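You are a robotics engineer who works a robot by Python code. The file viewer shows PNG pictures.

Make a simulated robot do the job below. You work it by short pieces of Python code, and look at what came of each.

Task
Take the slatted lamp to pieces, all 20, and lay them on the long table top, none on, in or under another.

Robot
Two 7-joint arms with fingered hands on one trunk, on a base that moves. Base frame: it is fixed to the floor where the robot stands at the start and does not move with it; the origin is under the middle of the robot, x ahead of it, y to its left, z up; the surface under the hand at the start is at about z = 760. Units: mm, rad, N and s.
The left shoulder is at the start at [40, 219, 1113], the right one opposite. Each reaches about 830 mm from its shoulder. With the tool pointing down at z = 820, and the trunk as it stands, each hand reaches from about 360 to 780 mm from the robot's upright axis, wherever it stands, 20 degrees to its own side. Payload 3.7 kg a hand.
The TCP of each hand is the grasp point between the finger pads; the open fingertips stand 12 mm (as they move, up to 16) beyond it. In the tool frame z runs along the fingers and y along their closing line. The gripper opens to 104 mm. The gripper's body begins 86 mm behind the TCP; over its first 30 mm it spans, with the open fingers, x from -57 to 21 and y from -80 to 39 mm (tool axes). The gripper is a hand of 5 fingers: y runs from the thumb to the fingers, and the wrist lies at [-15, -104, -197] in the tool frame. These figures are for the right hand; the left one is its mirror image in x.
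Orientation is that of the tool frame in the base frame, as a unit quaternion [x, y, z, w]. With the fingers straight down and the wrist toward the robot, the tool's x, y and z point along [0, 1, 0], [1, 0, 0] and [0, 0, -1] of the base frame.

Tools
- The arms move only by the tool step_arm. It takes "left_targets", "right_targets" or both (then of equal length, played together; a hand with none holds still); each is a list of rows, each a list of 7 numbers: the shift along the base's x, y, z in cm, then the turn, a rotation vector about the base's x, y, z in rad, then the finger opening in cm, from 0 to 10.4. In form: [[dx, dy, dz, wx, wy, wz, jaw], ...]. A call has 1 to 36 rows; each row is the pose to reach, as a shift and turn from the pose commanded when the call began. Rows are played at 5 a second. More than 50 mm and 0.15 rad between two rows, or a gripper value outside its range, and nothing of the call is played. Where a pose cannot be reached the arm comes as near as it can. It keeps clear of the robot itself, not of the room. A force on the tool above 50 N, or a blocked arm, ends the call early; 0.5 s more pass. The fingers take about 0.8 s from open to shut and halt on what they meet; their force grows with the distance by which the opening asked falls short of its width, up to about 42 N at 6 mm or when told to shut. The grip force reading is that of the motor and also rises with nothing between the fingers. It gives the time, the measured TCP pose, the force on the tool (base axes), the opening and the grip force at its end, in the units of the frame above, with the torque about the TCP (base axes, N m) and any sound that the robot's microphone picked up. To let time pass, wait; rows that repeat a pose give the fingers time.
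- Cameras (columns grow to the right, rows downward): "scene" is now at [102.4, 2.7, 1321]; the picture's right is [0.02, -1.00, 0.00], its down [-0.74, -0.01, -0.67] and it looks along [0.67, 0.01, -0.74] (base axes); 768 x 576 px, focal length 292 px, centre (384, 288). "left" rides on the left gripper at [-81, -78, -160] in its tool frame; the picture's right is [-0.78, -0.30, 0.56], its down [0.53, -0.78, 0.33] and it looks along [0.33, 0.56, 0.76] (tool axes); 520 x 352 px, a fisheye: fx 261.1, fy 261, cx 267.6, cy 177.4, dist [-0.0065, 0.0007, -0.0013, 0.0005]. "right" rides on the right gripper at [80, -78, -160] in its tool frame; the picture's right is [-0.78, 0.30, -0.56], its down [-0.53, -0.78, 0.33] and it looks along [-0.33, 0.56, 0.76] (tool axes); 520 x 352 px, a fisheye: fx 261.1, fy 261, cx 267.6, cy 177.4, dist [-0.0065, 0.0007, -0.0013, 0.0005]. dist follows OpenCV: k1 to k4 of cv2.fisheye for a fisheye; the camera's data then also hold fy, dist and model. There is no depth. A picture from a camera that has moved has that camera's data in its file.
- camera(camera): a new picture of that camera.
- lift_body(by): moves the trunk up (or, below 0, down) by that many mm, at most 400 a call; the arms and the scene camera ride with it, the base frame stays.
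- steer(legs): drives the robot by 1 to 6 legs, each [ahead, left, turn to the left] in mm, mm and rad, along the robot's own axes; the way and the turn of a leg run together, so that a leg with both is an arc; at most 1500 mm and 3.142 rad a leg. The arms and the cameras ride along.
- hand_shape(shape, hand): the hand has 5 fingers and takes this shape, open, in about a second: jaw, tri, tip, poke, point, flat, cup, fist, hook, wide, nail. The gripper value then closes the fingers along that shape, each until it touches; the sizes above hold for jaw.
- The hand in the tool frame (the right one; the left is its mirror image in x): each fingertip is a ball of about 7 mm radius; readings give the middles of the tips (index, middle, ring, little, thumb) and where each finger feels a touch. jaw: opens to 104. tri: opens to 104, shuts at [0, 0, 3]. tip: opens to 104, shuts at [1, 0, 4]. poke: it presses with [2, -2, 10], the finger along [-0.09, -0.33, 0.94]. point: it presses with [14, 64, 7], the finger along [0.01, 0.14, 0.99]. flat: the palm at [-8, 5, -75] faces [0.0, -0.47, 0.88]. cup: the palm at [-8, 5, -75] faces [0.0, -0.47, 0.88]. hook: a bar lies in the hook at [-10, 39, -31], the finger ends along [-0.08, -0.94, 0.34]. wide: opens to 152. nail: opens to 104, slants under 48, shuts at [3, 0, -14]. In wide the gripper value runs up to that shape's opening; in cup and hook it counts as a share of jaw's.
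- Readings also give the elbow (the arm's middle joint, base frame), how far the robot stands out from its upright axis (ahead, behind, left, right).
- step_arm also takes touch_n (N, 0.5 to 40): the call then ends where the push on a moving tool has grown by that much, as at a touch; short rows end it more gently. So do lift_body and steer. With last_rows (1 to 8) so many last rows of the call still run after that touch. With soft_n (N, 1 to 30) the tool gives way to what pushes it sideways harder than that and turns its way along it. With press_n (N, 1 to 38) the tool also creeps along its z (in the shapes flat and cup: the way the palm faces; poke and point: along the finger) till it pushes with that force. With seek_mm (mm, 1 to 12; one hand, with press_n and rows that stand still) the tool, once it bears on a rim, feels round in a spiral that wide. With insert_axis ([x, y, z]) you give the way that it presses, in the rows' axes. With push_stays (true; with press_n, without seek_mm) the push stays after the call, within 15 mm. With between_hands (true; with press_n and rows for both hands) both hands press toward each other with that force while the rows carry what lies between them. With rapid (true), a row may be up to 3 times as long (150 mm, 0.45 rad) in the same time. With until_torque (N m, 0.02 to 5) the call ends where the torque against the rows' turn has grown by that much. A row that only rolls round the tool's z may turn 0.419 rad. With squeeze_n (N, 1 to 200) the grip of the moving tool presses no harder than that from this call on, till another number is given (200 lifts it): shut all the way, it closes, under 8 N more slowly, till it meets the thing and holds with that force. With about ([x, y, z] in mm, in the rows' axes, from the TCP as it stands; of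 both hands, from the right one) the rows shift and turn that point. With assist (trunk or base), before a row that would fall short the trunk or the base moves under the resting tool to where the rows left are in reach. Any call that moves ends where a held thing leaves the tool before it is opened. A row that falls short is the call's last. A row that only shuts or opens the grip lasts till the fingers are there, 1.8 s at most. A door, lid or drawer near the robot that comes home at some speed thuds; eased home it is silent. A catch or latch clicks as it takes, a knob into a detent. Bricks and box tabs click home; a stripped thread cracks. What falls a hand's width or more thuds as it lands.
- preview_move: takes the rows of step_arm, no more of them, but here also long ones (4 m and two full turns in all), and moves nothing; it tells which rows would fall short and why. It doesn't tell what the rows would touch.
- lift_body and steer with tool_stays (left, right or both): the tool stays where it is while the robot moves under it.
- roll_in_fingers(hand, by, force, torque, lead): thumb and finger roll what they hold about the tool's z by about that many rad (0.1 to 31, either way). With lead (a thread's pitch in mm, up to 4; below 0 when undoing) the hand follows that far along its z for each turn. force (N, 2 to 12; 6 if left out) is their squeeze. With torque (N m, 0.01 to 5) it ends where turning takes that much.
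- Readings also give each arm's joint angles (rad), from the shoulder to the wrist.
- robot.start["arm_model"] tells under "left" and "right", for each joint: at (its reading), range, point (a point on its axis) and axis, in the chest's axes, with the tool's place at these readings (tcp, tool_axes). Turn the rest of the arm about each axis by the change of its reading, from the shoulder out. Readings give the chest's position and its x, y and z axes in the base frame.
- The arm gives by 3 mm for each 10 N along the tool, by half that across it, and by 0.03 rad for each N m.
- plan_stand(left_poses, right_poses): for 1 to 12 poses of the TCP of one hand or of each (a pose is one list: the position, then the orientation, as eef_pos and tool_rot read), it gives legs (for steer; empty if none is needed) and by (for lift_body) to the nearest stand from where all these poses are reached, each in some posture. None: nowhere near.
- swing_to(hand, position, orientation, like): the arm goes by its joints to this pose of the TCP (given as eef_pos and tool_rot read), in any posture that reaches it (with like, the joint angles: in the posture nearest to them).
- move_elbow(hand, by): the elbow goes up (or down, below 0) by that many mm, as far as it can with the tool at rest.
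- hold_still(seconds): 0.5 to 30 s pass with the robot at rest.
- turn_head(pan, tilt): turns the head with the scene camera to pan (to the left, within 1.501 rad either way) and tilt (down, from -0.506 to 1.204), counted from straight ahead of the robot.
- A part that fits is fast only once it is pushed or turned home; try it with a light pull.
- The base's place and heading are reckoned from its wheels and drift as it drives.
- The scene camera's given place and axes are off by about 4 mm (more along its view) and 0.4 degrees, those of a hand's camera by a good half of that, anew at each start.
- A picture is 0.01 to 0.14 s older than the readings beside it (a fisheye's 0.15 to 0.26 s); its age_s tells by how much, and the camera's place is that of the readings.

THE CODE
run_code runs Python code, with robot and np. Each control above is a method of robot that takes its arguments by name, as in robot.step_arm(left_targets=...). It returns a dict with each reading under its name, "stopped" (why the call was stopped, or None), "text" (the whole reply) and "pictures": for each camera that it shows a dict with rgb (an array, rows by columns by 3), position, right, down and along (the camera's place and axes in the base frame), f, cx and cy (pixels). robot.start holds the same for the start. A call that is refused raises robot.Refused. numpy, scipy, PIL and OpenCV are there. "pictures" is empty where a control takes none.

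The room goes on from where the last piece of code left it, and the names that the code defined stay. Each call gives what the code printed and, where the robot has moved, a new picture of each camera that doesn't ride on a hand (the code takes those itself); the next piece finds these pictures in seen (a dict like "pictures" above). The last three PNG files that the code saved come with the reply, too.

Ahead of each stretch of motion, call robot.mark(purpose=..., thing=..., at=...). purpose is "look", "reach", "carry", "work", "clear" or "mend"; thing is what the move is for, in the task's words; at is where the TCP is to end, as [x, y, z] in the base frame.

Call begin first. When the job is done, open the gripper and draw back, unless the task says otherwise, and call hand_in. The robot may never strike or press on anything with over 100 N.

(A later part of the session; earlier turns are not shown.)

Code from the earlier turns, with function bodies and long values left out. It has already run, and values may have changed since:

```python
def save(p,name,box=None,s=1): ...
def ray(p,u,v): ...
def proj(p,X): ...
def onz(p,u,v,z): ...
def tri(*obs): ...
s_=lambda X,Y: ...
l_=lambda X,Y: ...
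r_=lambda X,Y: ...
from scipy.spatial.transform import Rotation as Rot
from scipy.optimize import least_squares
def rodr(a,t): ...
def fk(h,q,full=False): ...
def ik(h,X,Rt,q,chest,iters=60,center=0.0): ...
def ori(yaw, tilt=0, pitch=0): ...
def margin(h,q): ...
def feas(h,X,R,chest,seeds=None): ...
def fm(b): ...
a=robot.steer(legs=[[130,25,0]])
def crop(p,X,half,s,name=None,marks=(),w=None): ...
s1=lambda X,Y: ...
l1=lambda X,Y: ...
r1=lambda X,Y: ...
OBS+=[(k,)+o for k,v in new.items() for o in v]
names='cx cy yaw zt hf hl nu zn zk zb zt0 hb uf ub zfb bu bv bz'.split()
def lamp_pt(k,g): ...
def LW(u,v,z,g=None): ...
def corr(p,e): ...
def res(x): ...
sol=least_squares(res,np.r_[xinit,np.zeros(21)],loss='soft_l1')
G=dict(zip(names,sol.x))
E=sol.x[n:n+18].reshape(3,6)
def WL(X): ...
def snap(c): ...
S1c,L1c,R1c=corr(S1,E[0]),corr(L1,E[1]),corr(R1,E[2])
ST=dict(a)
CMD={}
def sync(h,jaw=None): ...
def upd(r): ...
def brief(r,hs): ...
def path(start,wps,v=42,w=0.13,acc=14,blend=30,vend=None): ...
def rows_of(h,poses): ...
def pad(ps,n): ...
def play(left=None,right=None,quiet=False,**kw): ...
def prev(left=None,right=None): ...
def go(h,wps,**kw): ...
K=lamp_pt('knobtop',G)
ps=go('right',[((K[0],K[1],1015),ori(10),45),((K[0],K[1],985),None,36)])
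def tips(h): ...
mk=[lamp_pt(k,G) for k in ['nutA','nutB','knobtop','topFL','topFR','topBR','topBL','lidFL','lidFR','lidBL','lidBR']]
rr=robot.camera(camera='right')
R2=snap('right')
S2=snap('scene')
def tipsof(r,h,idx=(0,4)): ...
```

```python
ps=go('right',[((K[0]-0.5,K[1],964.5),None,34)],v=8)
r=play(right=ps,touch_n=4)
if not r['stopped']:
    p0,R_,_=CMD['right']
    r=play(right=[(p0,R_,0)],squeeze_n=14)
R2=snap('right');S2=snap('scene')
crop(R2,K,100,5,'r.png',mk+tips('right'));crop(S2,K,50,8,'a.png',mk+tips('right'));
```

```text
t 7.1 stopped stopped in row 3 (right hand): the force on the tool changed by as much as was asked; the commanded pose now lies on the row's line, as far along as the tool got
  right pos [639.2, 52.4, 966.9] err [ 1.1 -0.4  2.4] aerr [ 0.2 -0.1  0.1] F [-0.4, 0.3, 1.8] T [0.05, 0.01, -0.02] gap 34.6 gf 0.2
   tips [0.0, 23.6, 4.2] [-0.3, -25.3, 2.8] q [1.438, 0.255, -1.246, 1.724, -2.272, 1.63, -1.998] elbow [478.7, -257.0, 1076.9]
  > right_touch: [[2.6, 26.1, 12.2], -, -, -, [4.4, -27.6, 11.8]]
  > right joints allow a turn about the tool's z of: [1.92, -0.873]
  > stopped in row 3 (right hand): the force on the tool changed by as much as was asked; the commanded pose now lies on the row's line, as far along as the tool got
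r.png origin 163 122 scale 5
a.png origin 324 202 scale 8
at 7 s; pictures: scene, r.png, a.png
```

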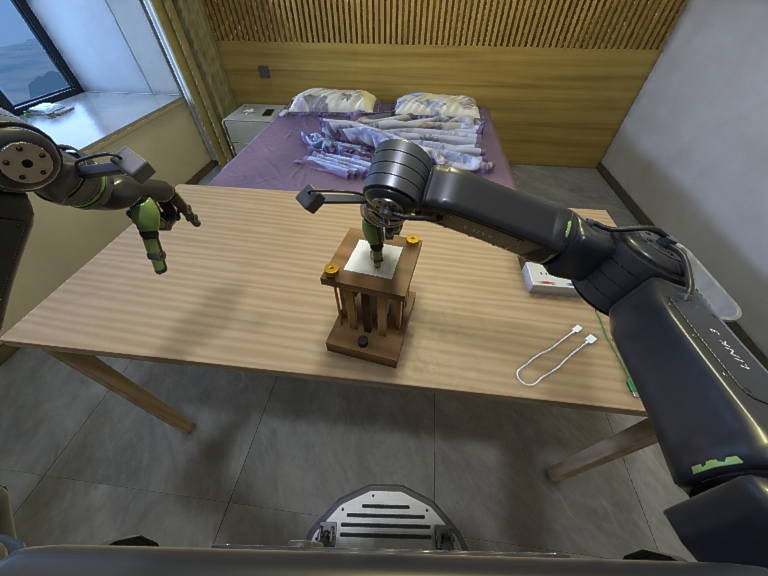

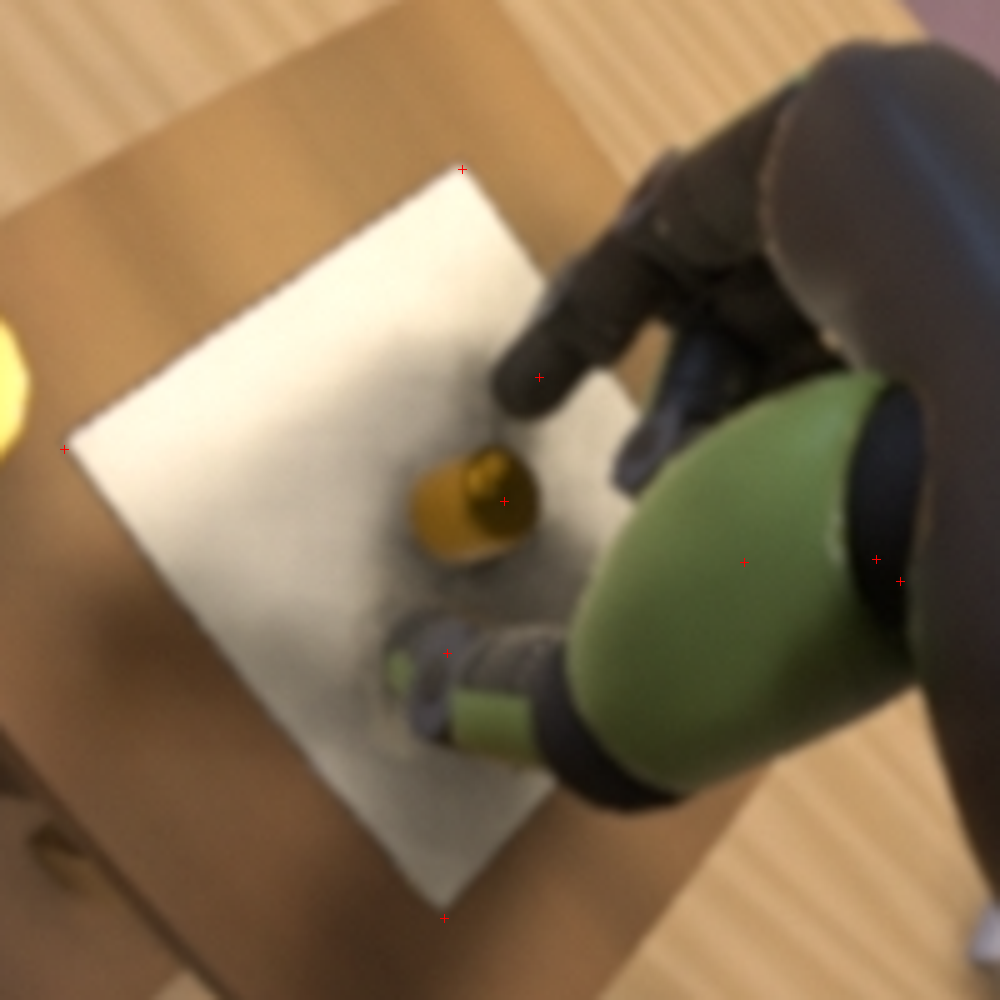

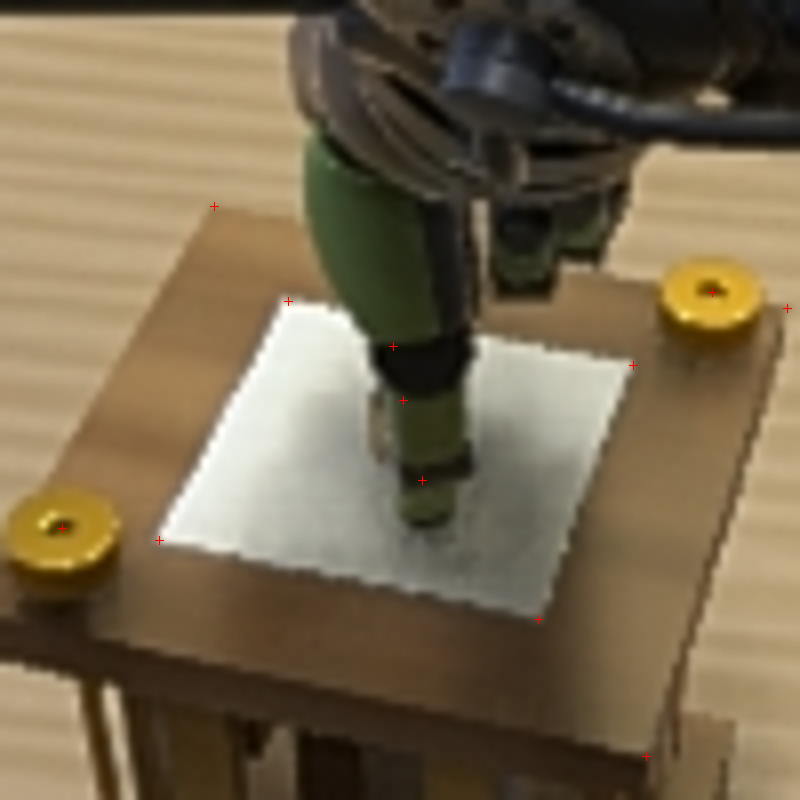

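```python
def ob(p_,x0,y0,s): return lambda X,Y:(p_['raw'],x0+X/s,y0+Y/s)
o=ob(R2,163,122,5)
OBS+=[('lidFL',)+o(67,443),('lidBL',)+o(459,161),('lidFR',)+o(441,911),('knobtop',)+o(502,494)]
EXTRA=[lambda g:(g['zt']-954.7)/0.5]
def refit():
    global G,E,sol
    f=lambda x:np.r_[res(x),[e(dict(zip(names,x))) for e in EXTRA]]
    sol=least_squares(f,sol.x,loss='soft_l1');G=dict(zip(names,sol.x));n=len(names);E=sol.x[n:n+18].reshape(3,6)
    sd=np.sqrt(np.diag(np.linalg.inv(sol.jac.T@sol.jac)))
    print({k:(round(float(v),1),round(float(s),1)) for (k,v),s in zip(G.items(),sd)});print(E.round(2),sol.x[-3:]);print(np.sqrt(np.mean((res(sol.x)[:2*len(OBS)]*.5)**2)))
refit()
K=lamp_pt('knobtop',G);print(K,CMD['right'][0])
```

```text
{'cx': (636.2, 1.7), 'cy': (54.0, 1.4), 'yaw': (-14.9, 0.2), 'zt': (954.5, 0.5), 'hf': (76.3, 0.3), 'hl': (44.5, 0.2), 'nu': (59.8, 0.3), 'zn': (968.5, 0.7), 'zk': (969.6, 0.8), 'zb': (794.2, 1.2), 'zt0': (763.7, 1.6), 'hb': (76.5, 0.4), 'uf': (-111.2, 0.5), 'ub': (76.1, 1.1), 'zfb': (939.7, 0.8), 'bu': (-92.2, 0.9), 'bv': (0.5, 0.6), 'bz': (810.4, 1.8)}
[[-0.15 -0.46 -4.52  0.01 -0.32 -0.17]
 [-1.93 -0.21 -0.39  0.3   0.27 -0.12]
 [-0.61  0.97 -6.27 -0.16  0.09  0.15]] [1.24929644 1.04867936 0.12619181]
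0.41531430404201763
[636.23736585  54.01445829 969.63056785] [639.2  52.4 966.9]
at 7 s; pictures: none, as the robot has not moved
```

```python
p0,R_,_=CMD['right']
pg=np.array([637.7,53.3,967.6])
r=play(right=[(pg,R_,26),(pg,R_,0)],squeeze_n=14)
robot.mark(purpose='carry',thing='lamp lid',at=[800,-175,779])
r=play(right=go('right',[(pg+[0,0,22],None,0)],v=10),touch_n=8)
R2=snap('right');S2=snap('scene')
crop(R2,K,120,4,'r.png',tips('right'));crop(S2,K,60,8,'a.png',tips('right'));
```

```text
t 8.7 stopped None
  right pos [638.1, 52.8, 967.2] err [ 0.4 -0.5 -0.4] aerr [ 0.1 -0.1 -0. ] F [2.4, 1.6, 0.5] T [0.01, -0.06, -0.03] gap 17.2 gf 14.3
   tips [1.5, 13.7, 3.3] [1.0, -12.6, 2.5] q [1.44, 0.255, -1.246, 1.731, -2.271, 1.635, -1.993] elbow [478.4, -257.1, 1082.1]
  > right_touch: [[0.6, 8.0, 3.3], -, -, -, [1.3, -7.3, 1.9]]
  > right joints allow a turn about the tool's z of: [1.92, -0.873]
t 10.0 stopped None
  right pos [637.1, 53.0, 990.7] err [-0.6 -0.3  1.1] aerr [ 0. -0. -0.] F [0.2, -0.6, 0.0] T [0.02, -0.01, -0.03] gap 17.2 gf 14.1
   tips [0.6, 11.7, 2.2] [-0.2, -12.9, 1.7] q [1.48, 0.246, -1.223, 1.719, -2.232, 1.663, -2.004] elbow [481.2, -256.0, 1089.1]
  > right_touch: [[1.5, 7.4, 3.1], -, -, -, [-0.1, -7.6, 2.5]]
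  > right joints allow a turn about the tool's z of: [1.92, -0.873]
r.png origin 130 106 scale 4
a.png origin 314 192 scale 8
at 10 s; pictures: scene, r.png, a.png
```

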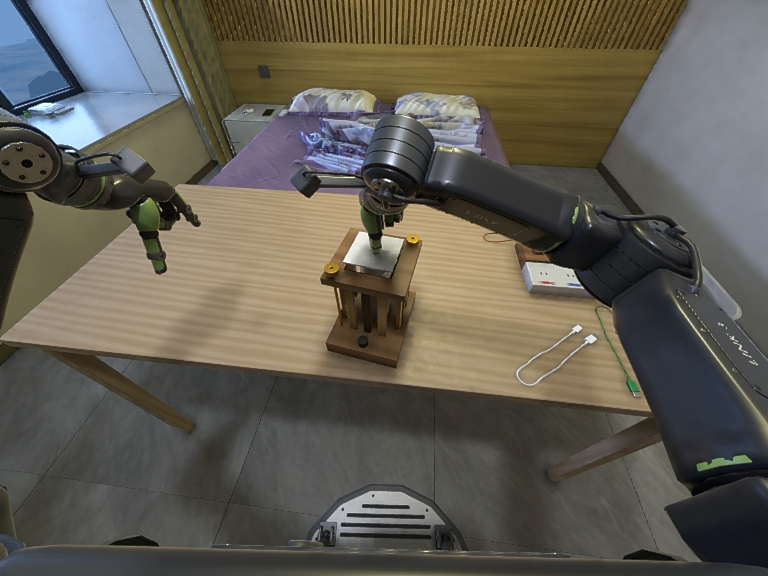

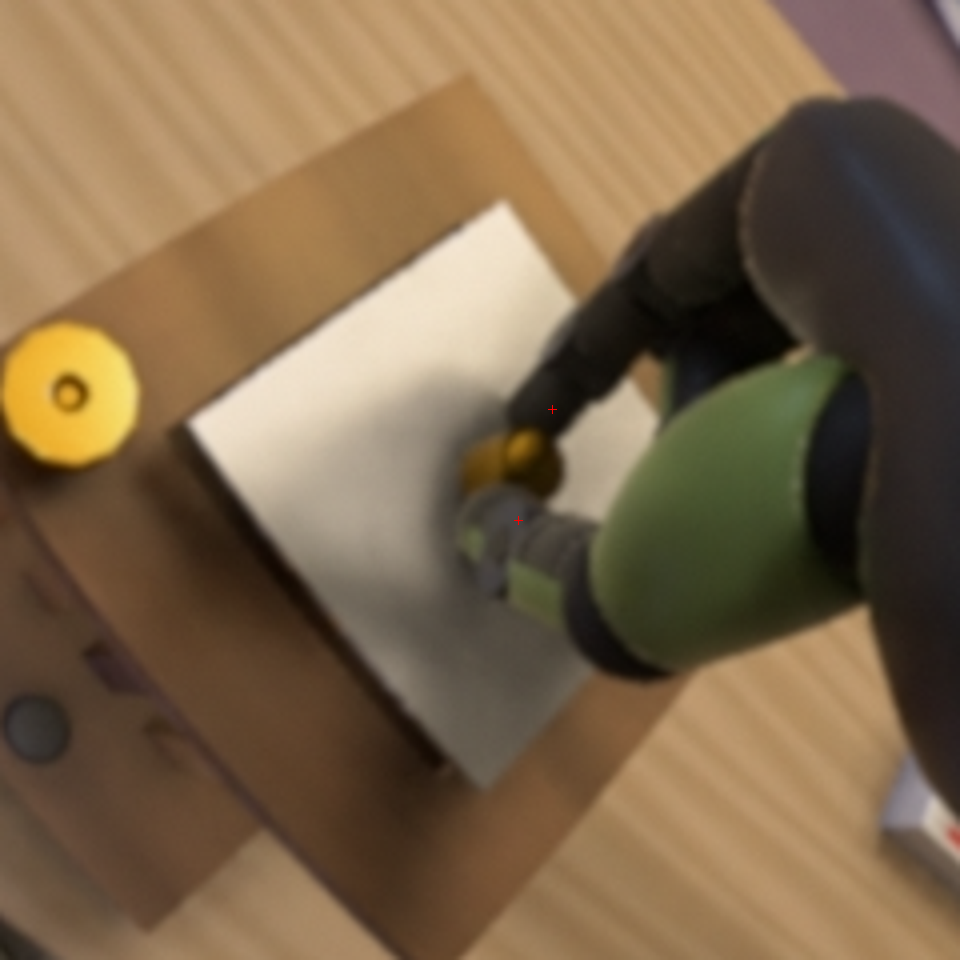

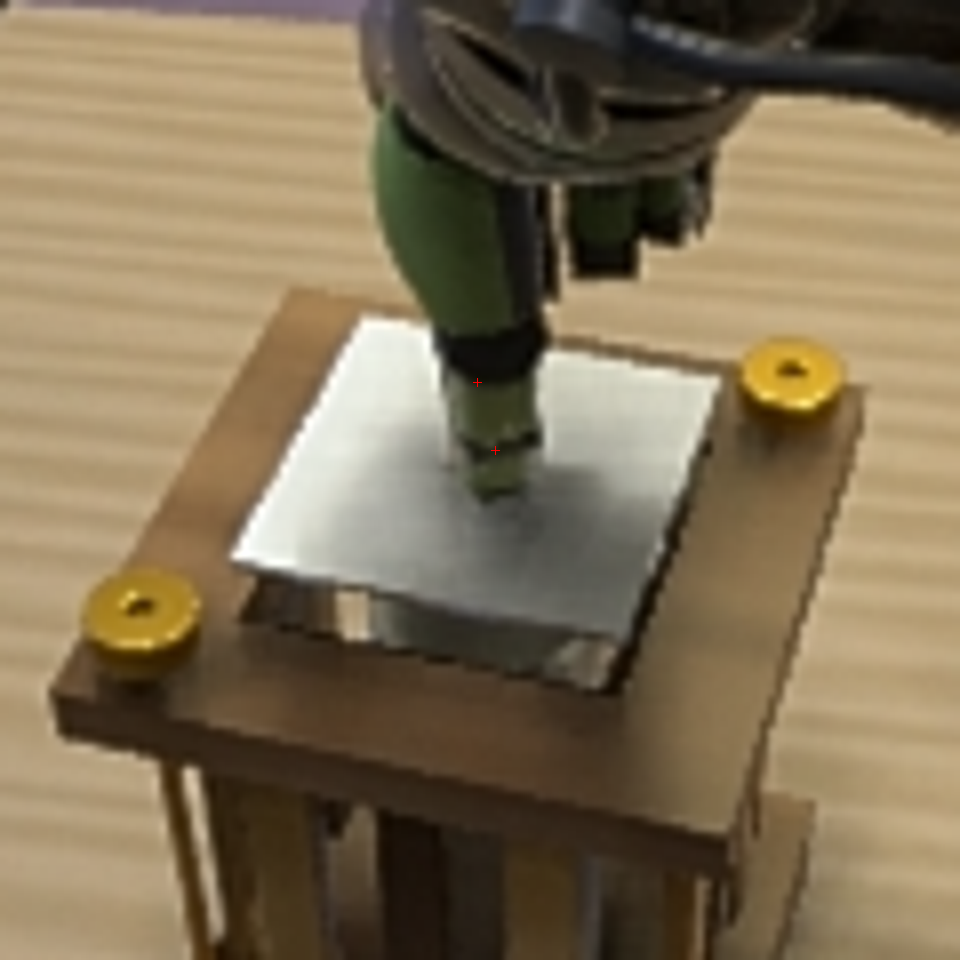

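```python
ps=go('right',[((660,20,1005),None,0),((780,-170,990),ori(16),0),((800,-190,900),ori(19),0),((800,-190,792),None,0)])
prev(right=ps)
r=play(right=ps)
r=play(right=go('right',[((800,-190,773),None,0)],v=4),touch_n=2.5)
R2=snap('right');S2=snap('scene')
crop(R2,ST['right_eef_pos'],120,4,'r.png',tips('right'));crop(S2,(636,54,920),60,8,'a.png');
```

```text
preview 14 rows: every row is in reach
right fingertips at the last pose, as now bent (base frame): [[810.0, -186.0, 789.0], [799.0, -199.0, 851.0], [802.0, -216.0, 857.0], [805.0, -227.0, 862.0], [786.0, -195.0, 790.0]]
t 13.2 stopped None
  right pos [798.8, -190.8, 790.2] err [-1.2 -0.8 -1.8] aerr [-0.1 -0.2 -0.2] F [-0.2, -0.4, -0.6] T [-0.01, -0.01, -0.03] gap 17.2 gf 13.8
   tips [0.6, 11.7, 2.2] [-0.2, -12.9, 1.7] q [1.178, 0.552, -1.223, 1.037, -2.009, 0.869, -3.005] elbow [430.4, -343.0, 1013.9]
  > right_touch: [[0.7, 7.9, 3.8], -, -, -, [-0.5, -6.8, 2.2]]
  > right joints allow a turn about the tool's z of: [1.571, 0.0]
t 14.8 stopped stopped in row 5 (right hand): the force on the tool changed by as much as was asked; the commanded pose now lies on the row's line, as far along as the tool got
  right pos [797.8, -190.8, 777.8] err [-2.2 -0.8  4.8] aerr [-0.1 -0.2 -0.2] F [-0.4, 0.2, 1.2] T [0.02, -0.01, 0.02] gap 17.3 gf 14.3
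   tips [0.6, 11.7, 2.2] [-0.2, -12.9, 1.7] q [1.182, 0.546, -1.271, 1.014, -1.986, 0.827, -3.004] elbow [428.6, -342.6, 1012.1]
  > right_touch: [[1.0, 7.8, 2.8], -, -, -, [-0.2, -7.1, 1.9]]
  > right joints allow a turn about the tool's z of: [1.571, 0.0]
  > stopped in row 5 (right hand): the force on the tool changed by as much as was asked; the commanded pose now lies on the row's line, as far along as the tool got
r.png origin 143 101 scale 4
a.png origin 314 211 scale 8
at 15 s; pictures: scene, r.png, a.png
```

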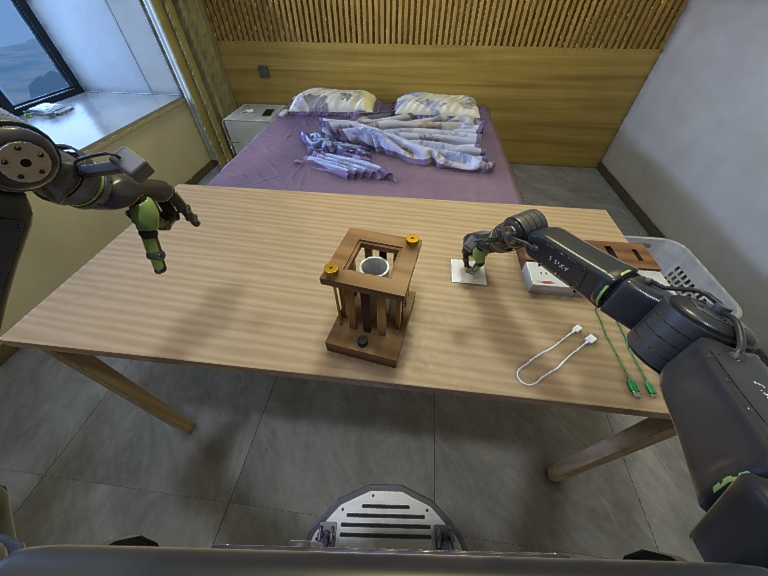

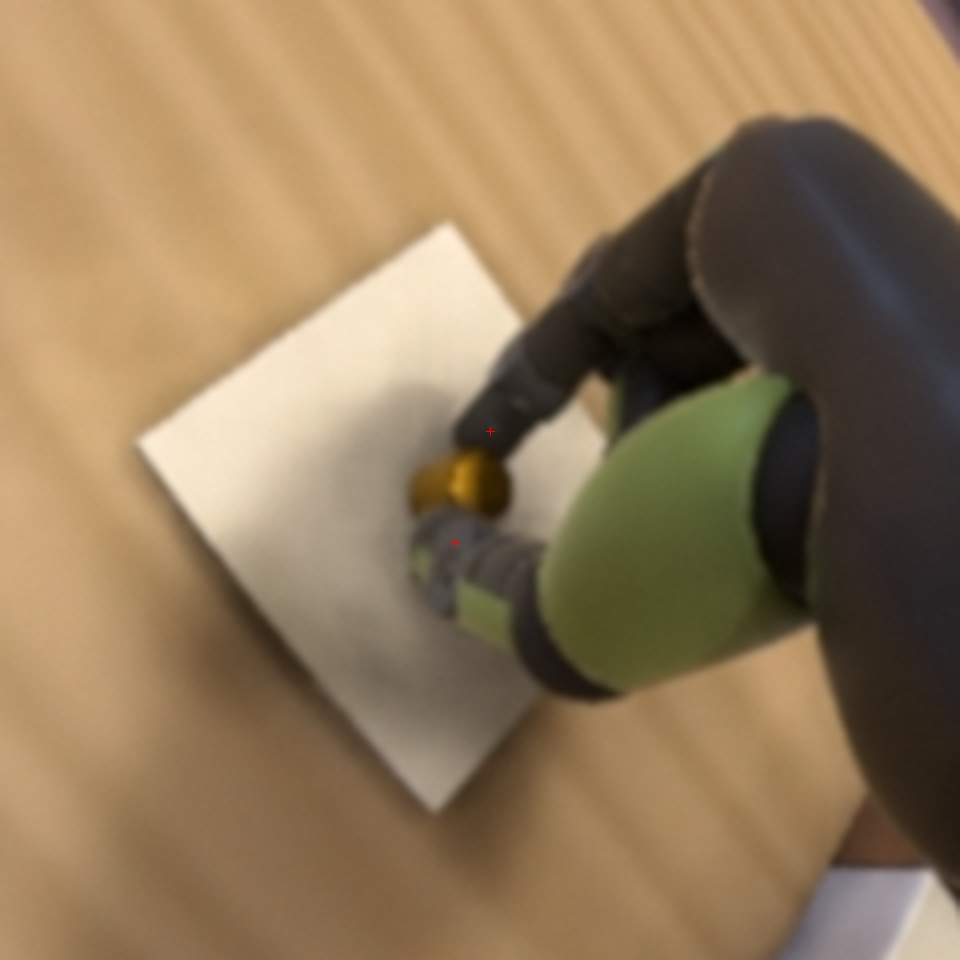

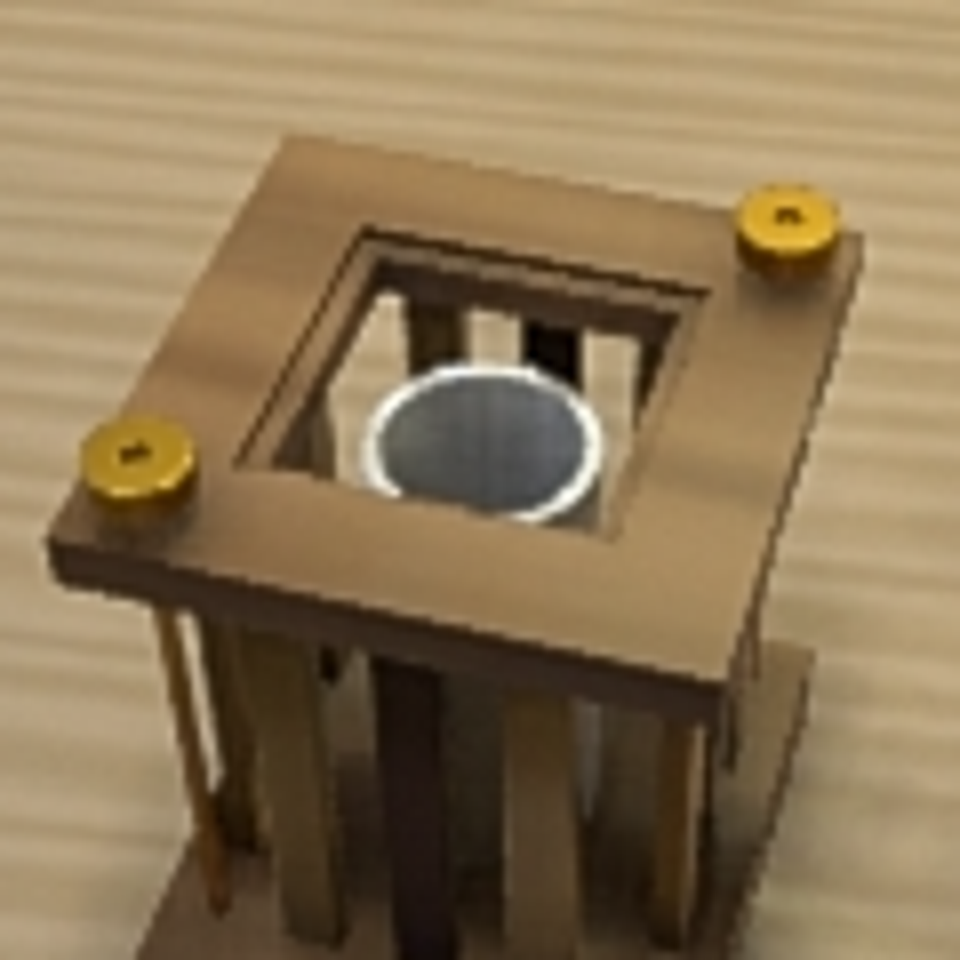

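```python
EXTRA+=[lambda g:(g['cx']-638.5)/0.8,lambda g:(g['cy']-53.5)/0.8,lambda g:(g['zt0']-761.5)/1.0]
refit()
NB=lamp_pt('nutB',G);NA=lamp_pt('nutA',G);print(NA,NB)
p0,R_,_=CMD['right']
robot.mark(purpose='clear',thing='lamp lid',at=list(p0+[0,0,30]))
play(right=[(p0+[0,0,0.5],R_,34)],quiet=True)
robot.mark(purpose='reach',thing='brass nut, far right',at=[NB[0],NB[1],968])
ps=go('right',[(p0+[0,0,60],ori(15),40),((740,-130,1010),ori(5),44),((NB[0],NB[1],1012),ori(0),44),((NB[0],NB[1],986),None,44)])
prev(right=ps)
r=play(right=ps)
R3=snap('right');S3=snap('scene')
mk=[lamp_pt(k,G) for k in ['nutA','nutB','topFL','topFR','topBR','topBL','lidFL','lidFR','lidBL','lidBR']]
crop(R3,NB+[-20,30,0],125,4,'r.png',mk+tips('right'));
```

```text
{'cx': (638.1, 0.8), 'cy': (53.6, 0.7), 'yaw': (-14.9, 0.1), 'zt': (954.2, 0.7), 'hf': (76.6, 0.2), 'hl': (44.6, 0.2), 'nu': (60.0, 0.2), 'zn': (968.1, 0.8), 'zk': (969.3, 0.9), 'zb': (793.1, 1.0), 'zt0': (762.0, 1.0), 'hb': (76.7, 0.3), 'uf': (-111.2, 0.5), 'ub': (76.6, 1.0), 'zfb': (939.3, 0.9), 'bu': (-92.3, 0.9), 'bv': (0.6, 0.6), 'bz': (809.4, 1.7)}
[[-0.06 -1.37 -4.84  0.01 -0.28 -0.17]
 [-2.72 -0.95 -0.01  0.33  0.21 -0.15]
 [ 0.14  0.06 -5.45 -0.13  0.15  0.19]] [1.67844431 1.08940016 0.12437333]
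0.4178785540061679
[595.57869881 127.06461538 968.14423326] [680.58504025 -19.80255793 968.14423326]
preview 12 rows: every row is in reach
right fingertips at the last pose, as now bent (base frame): [[705.0, -19.0, 982.0], [679.0, -28.0, 1034.0], [675.0, -45.0, 1043.0], [674.0, -57.0, 1049.0], [656.0, -20.0, 983.0]]
t 18.9 stopped None
  right pos [680.7, -18.9, 985.8] err [ 0.1  0.9 -0.2] aerr [-0.2  0.   0.3] F [-0.3, -0.1, 0.3] T [0.03, -0.02, -0.03] gap 43.4 gf 0.0
   tips [0.6, 28.8, 4.3] [0.3, -30.3, 3.0] q [1.557, 0.394, -1.319, 1.656, -2.173, 1.583, -1.97] elbow [470.2, -298.4, 1111.5]
  > right joints allow a turn about the tool's z of: [1.745, -0.873]
r.png origin 84 108 scale 4
at 19 s; pictures: scene, r.png
```

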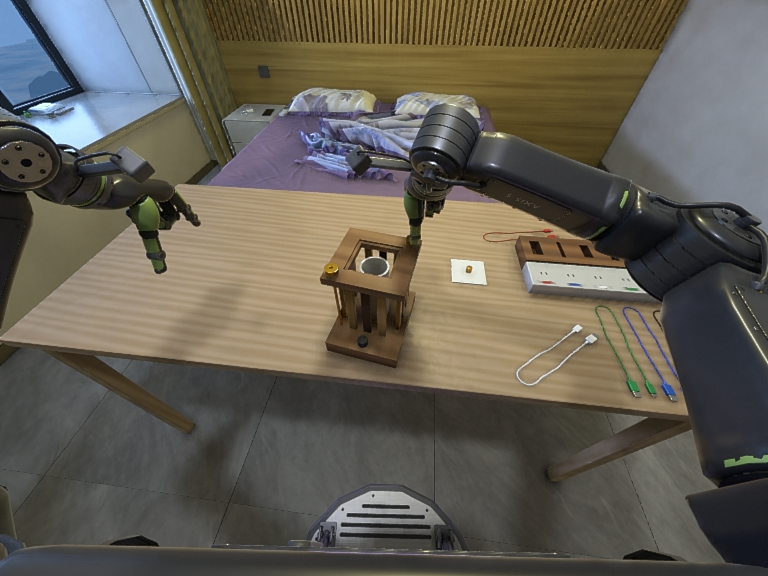

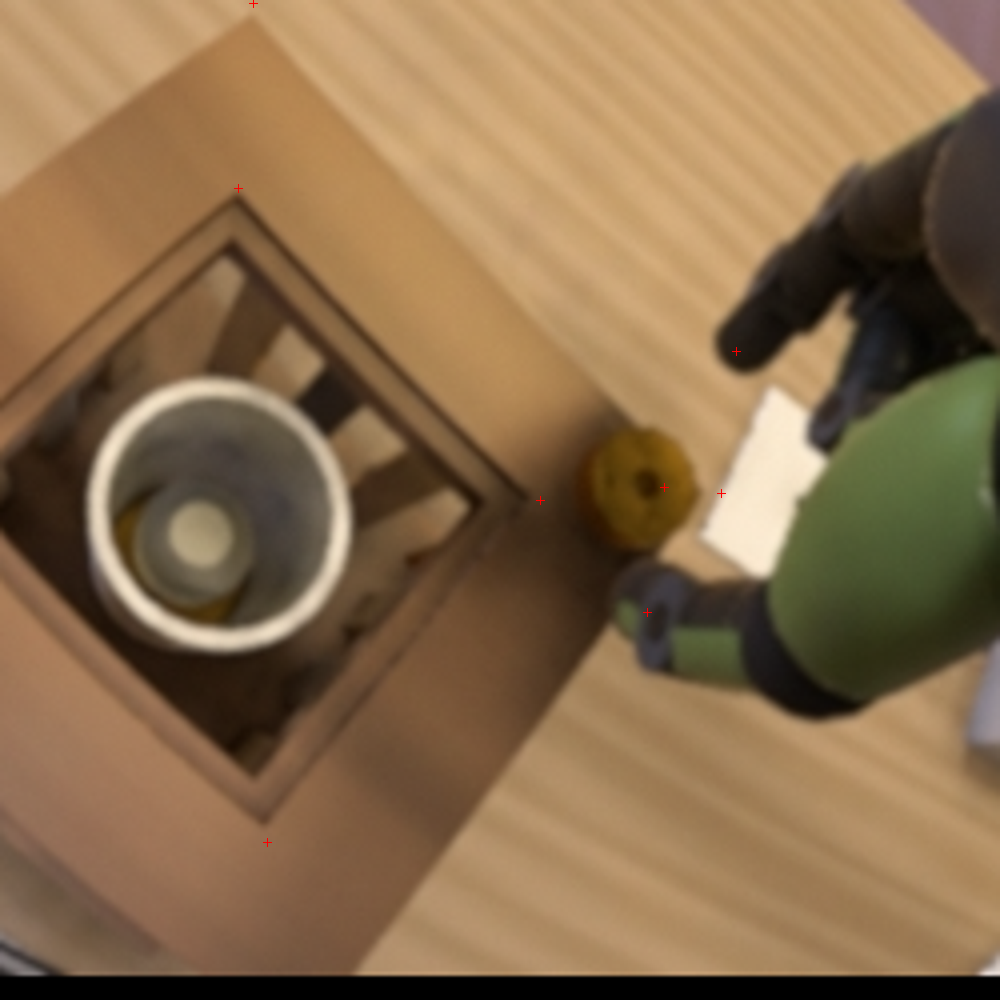

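```python
def shiftfit(p_,obs):
    def f(d):
        q=dict(p_);q['position']=p_['position']+d
        return np.concatenate([proj(q,lamp_pt(k,G) if isinstance(k,str) else k)-uv for k,uv in obs])
    s=least_squares(f,np.zeros(3));q=dict(p_);q['position']=p_['position']+s.x;print('shift',s.x.round(1),'res',s.fun.round(1));return q
o=lambda X,Y:np.array([84+X/4,108+Y/4])
R3s=shiftfit(R3,[('topBL',o(252,17)),('lidBL',o(237,195)),('lidBR',o(528,498)),('lidFR',o(263,823)),('nutB',o(648,485))])
for z in (915,925,935):
    print(z,[WL(onz(R3s,*o(*XY),z)) for XY in [(86,510),(353,515),(215,376),(222,654)]])
print([WL(onz(R3s,*o(*XY),950.5)) for XY in [(231,240),(484,503),(255,778)]])
print(tri((R3s,*o(219,515)),(S2,314+484/8,211+447/8)))
print(tri((R3s,*o(200,535)),(dict(position=LW(0,0,1500),right=np.array([1.,0,0]),down=np.array([0,-1.,0]),along=np.array([0,0,-1.]),f=100,cx=0,cy=0),0,0)))
```

```text
shift [-2.3 -0.2  8.5] res [-0.2 -0.1  0.   0.3  0.1 -0.3  0.2  0.3 -0.2 -0.2]
915 [array([-19.8,  22.7, 915. ]), array([ 25.3, -22.8, 915. ]), array([ 25.1,  23.6, 915. ]), array([-21.2, -21.3, 915. ])]
925 [array([-20.7,  21.8, 925. ]), array([ 22.6, -21.9, 925. ]), array([ 22.4,  22.6, 925. ]), array([-22. , -20.5, 925. ])]
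935 [array([-21.5,  20.8, 935. ]), array([ 19.9, -21. , 935. ]), array([ 19.7,  21.6, 935. ]), array([-22.8, -19.6, 935. ])]
[array([ 38.4,  38.9, 950.5]), array([ 38. , -38.7, 950.5]), array([-38.5, -38.5, 950.5])]
(array([637.6,  54.1, 930.1]), [0.2, 0.2])
(array([638.1,  53.8, 884.9]), [0.2, 0.2])
at 19 s; pictures: none, as the robot has not moved
```

```python
ps=go('right',[((NB[0]+0.7,NB[1]-0.4,968.6),None,42)],v=8)
r=play(right=ps+[ps[-1]],touch_n=4)
R3=snap('right')
crop(R3,NB+[-20,30,0],125,4,'r.png',mk+tips('right'));
```

```text
t 20.1 stopped None
  right pos [681.8, -19.8, 968.1] err [ 0.5  0.4 -0.5] aerr [-0.2  0.   0.3] F [-0.2, -0.3, 0.0] T [-0.02, -0.03, 0.02] gap 42.1 gf 0.1
   tips [-1.0, 28.0, 3.8] [0.6, -27.9, 3.4] q [1.524, 0.401, -1.325, 1.665, -2.203, 1.567, -1.965] elbow [466.4, -301.7, 1101.6]
  > right joints allow a turn about the tool's z of: [1.92, -0.873]
r.png origin 94 102 scale 4
at 20 s; pictures: scene, r.png
```

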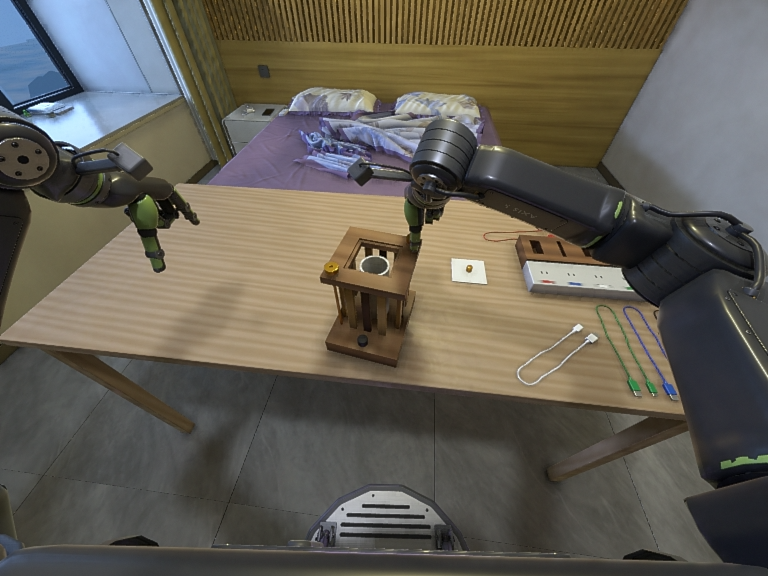

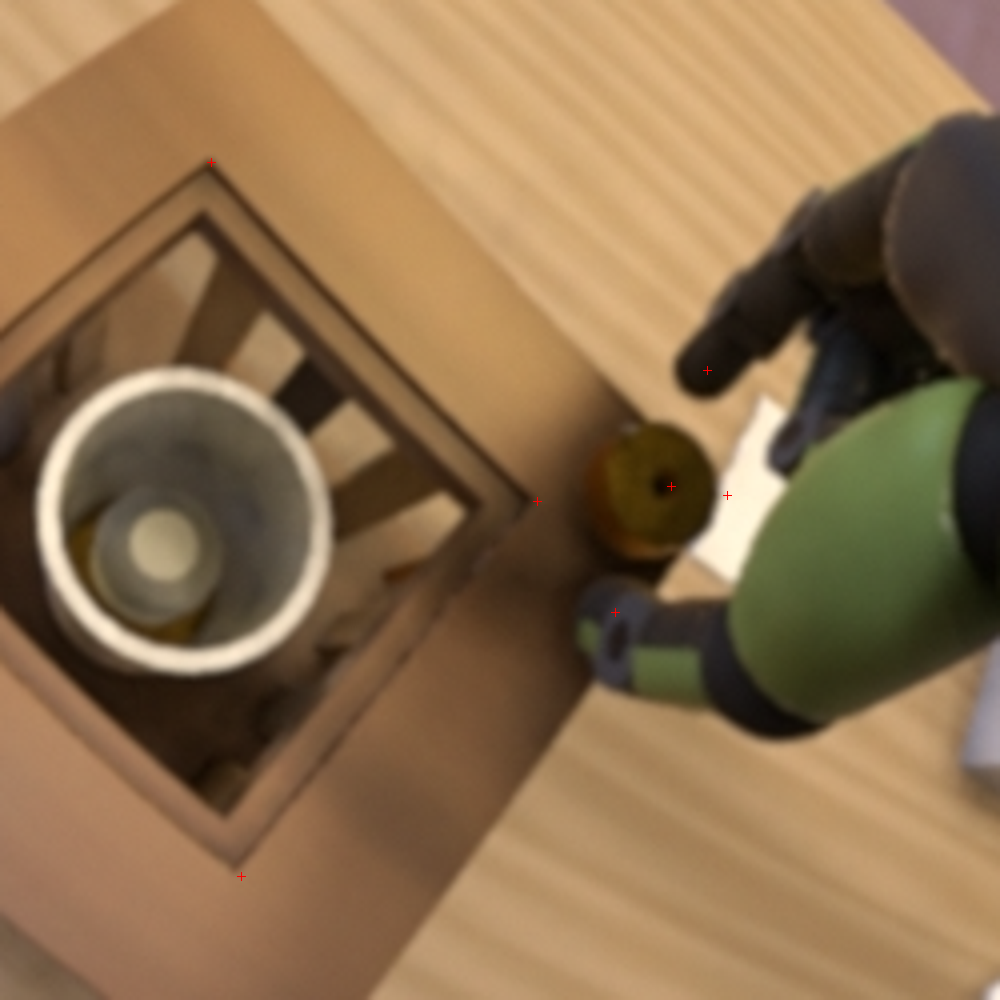

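```python
robot.mark(purpose='work',thing='brass nut, far right',at=[NB[0],NB[1],980])
p0,R_,_=CMD['right']
play(right=[(p0+[-0.7,0.6,-0.3],R_,33)],quiet=True)
r=upd(robot.roll_in_fingers(hand='right',by=-12.5,force=7,lead=-1.0))
brief(r,['right']);sync('right',r['right_finger_gap'])
R4=snap('right');S4=snap('scene')
crop(R4,NB,60,8,'r.png',mk+tips('right'));crop(S4,NB,40,10,'a.png',mk);
```

```text
t 55.9 stopped it has come off its thread and is still held
  right pos [668.4, -14.5, 972.6] err [-12.2   5.1   4.3] aerr [ 0.   0.7 48.1] F [-1.8, 3.5, 0.3] T [0.02, 0.01, 0.01] gap 1.3 gf 7.6
   tips [2.7, 5.6, 3.8] [2.7, -6.6, 2.1] q [1.744, 0.553, -1.618, 1.593, -1.562, 0.988, -2.899] elbow [445.0, -345.5, 1159.2]
  > fingers rolled: -2.932
  > strokes: 5
  > stopped: it has come off its thread and is still held
r.png origin 213 167 scale 8
a.png origin 373 197 scale 10
at 56 s; pictures: scene, r.png, a.png
```

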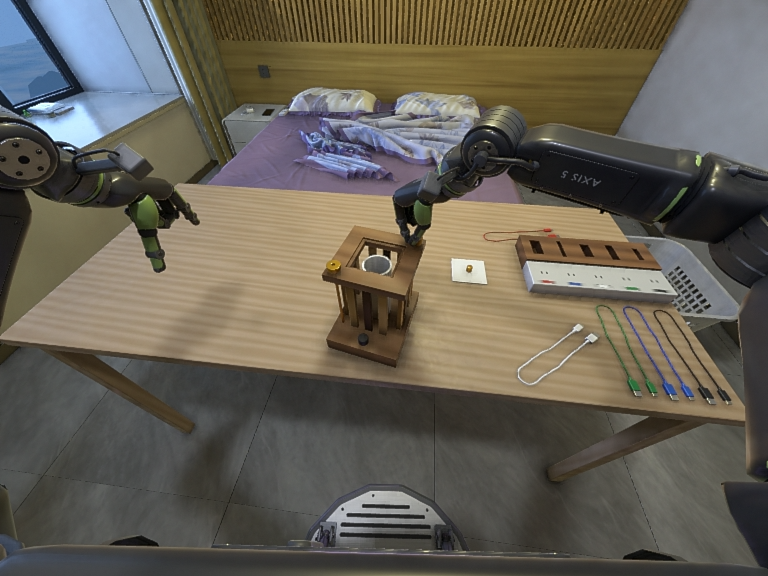

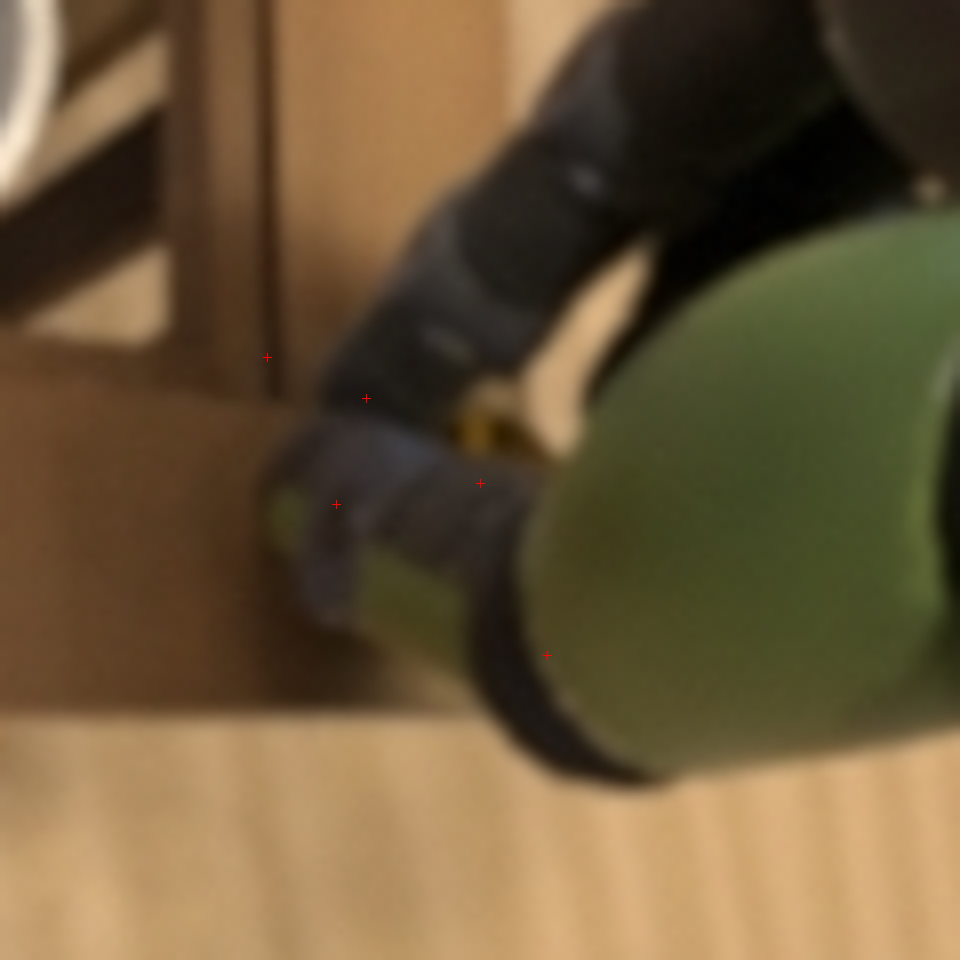

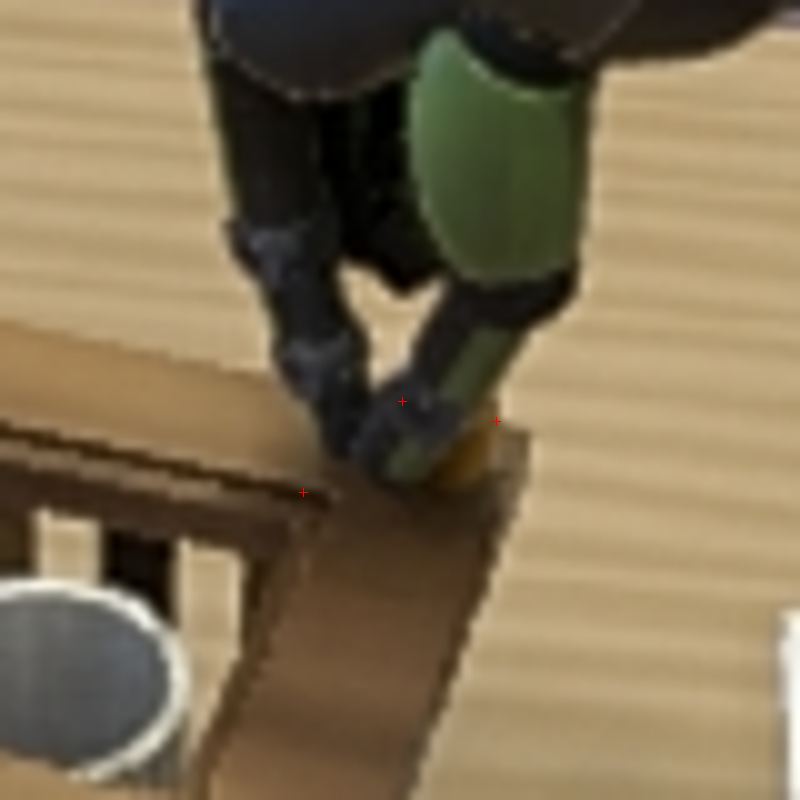

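```python
print(r['text'])
R4=snap('right');S4=snap('scene');L4=snap('left')
save(R4,'r.png',None,2);crop(S4,(630,54,880),85,6,'a.png',mk);crop(L4,(630,54,900),100,5,'l.png',mk);
```

```text
t: 55.9
left_eef_pos: [603.9, 374.8, 1013.5]
left_tool_rot: [0.707, 0.707, -0.003, 0.001]
left_contact_force: [-0.6, 1.0, 0.2]
left_wrist_torque: [-0.02, 0.01, -0.04]
left_finger_gap: 103.9
left_finger_force: 0.1
left_shape: tip
left_fingertips: [[-0.8, 58.1, 2.2], [9.2, -3.5, -47.2], [24.8, -7.0, -56.0], [36.1, -7.9, -62.2], [-0.4, -60.0, 1.7]]
left_joint angles: [0.883, 0.998, -0.269, 1.958, 1.054, -1.782, 0.48]
left_elbow: [316.7, 506.4, 1013.0]
right_eef_pos: [668.4, -14.5, 972.6]
right_tool_rot: [0.358, 0.934, -0.004, -0.004]
right_contact_force: [-1.8, 3.5, 0.3]
right_wrist_torque: [0.02, 0.01, 0.01]
right_finger_gap: 1.3
right_finger_force: 7.6
right_shape: tip
right_fingertips: [[2.7, 5.6, 3.8], [-8.5, -4.2, -50.9], [-25.1, -6.7, -59.4], [-36.0, -7.8, -65.0], [2.7, -6.6, 2.1]]
right_joint angles: [1.744, 0.553, -1.618, 1.593, -1.562, 0.988, -2.899]
right_elbow: [445.0, -345.5, 1159.2]
trunk travel left (down, up): [-347.0, 124.0]
robot x, y, heading: [127.2, 24.4, -0.005]
stands out: [603.0, 375.0, 563.0, 433.0]
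chest position: [129.9, 26.3, 1109.4]
chest axes: [[1.0, -0.0017, -0.0016], [0.0017, 1.0, -0.0016], [0.0016, 0.0016, 1.0]]
head pan, tilt: [0.016, 0.838]
fingers rolled: -2.932
strokes: 5
stopped: it has come off its thread and is still held
a.png origin 290 201 scale 6
l.png origin 423 -18 scale 5
at 56 s; pictures: r.png, a.png, l.png
```

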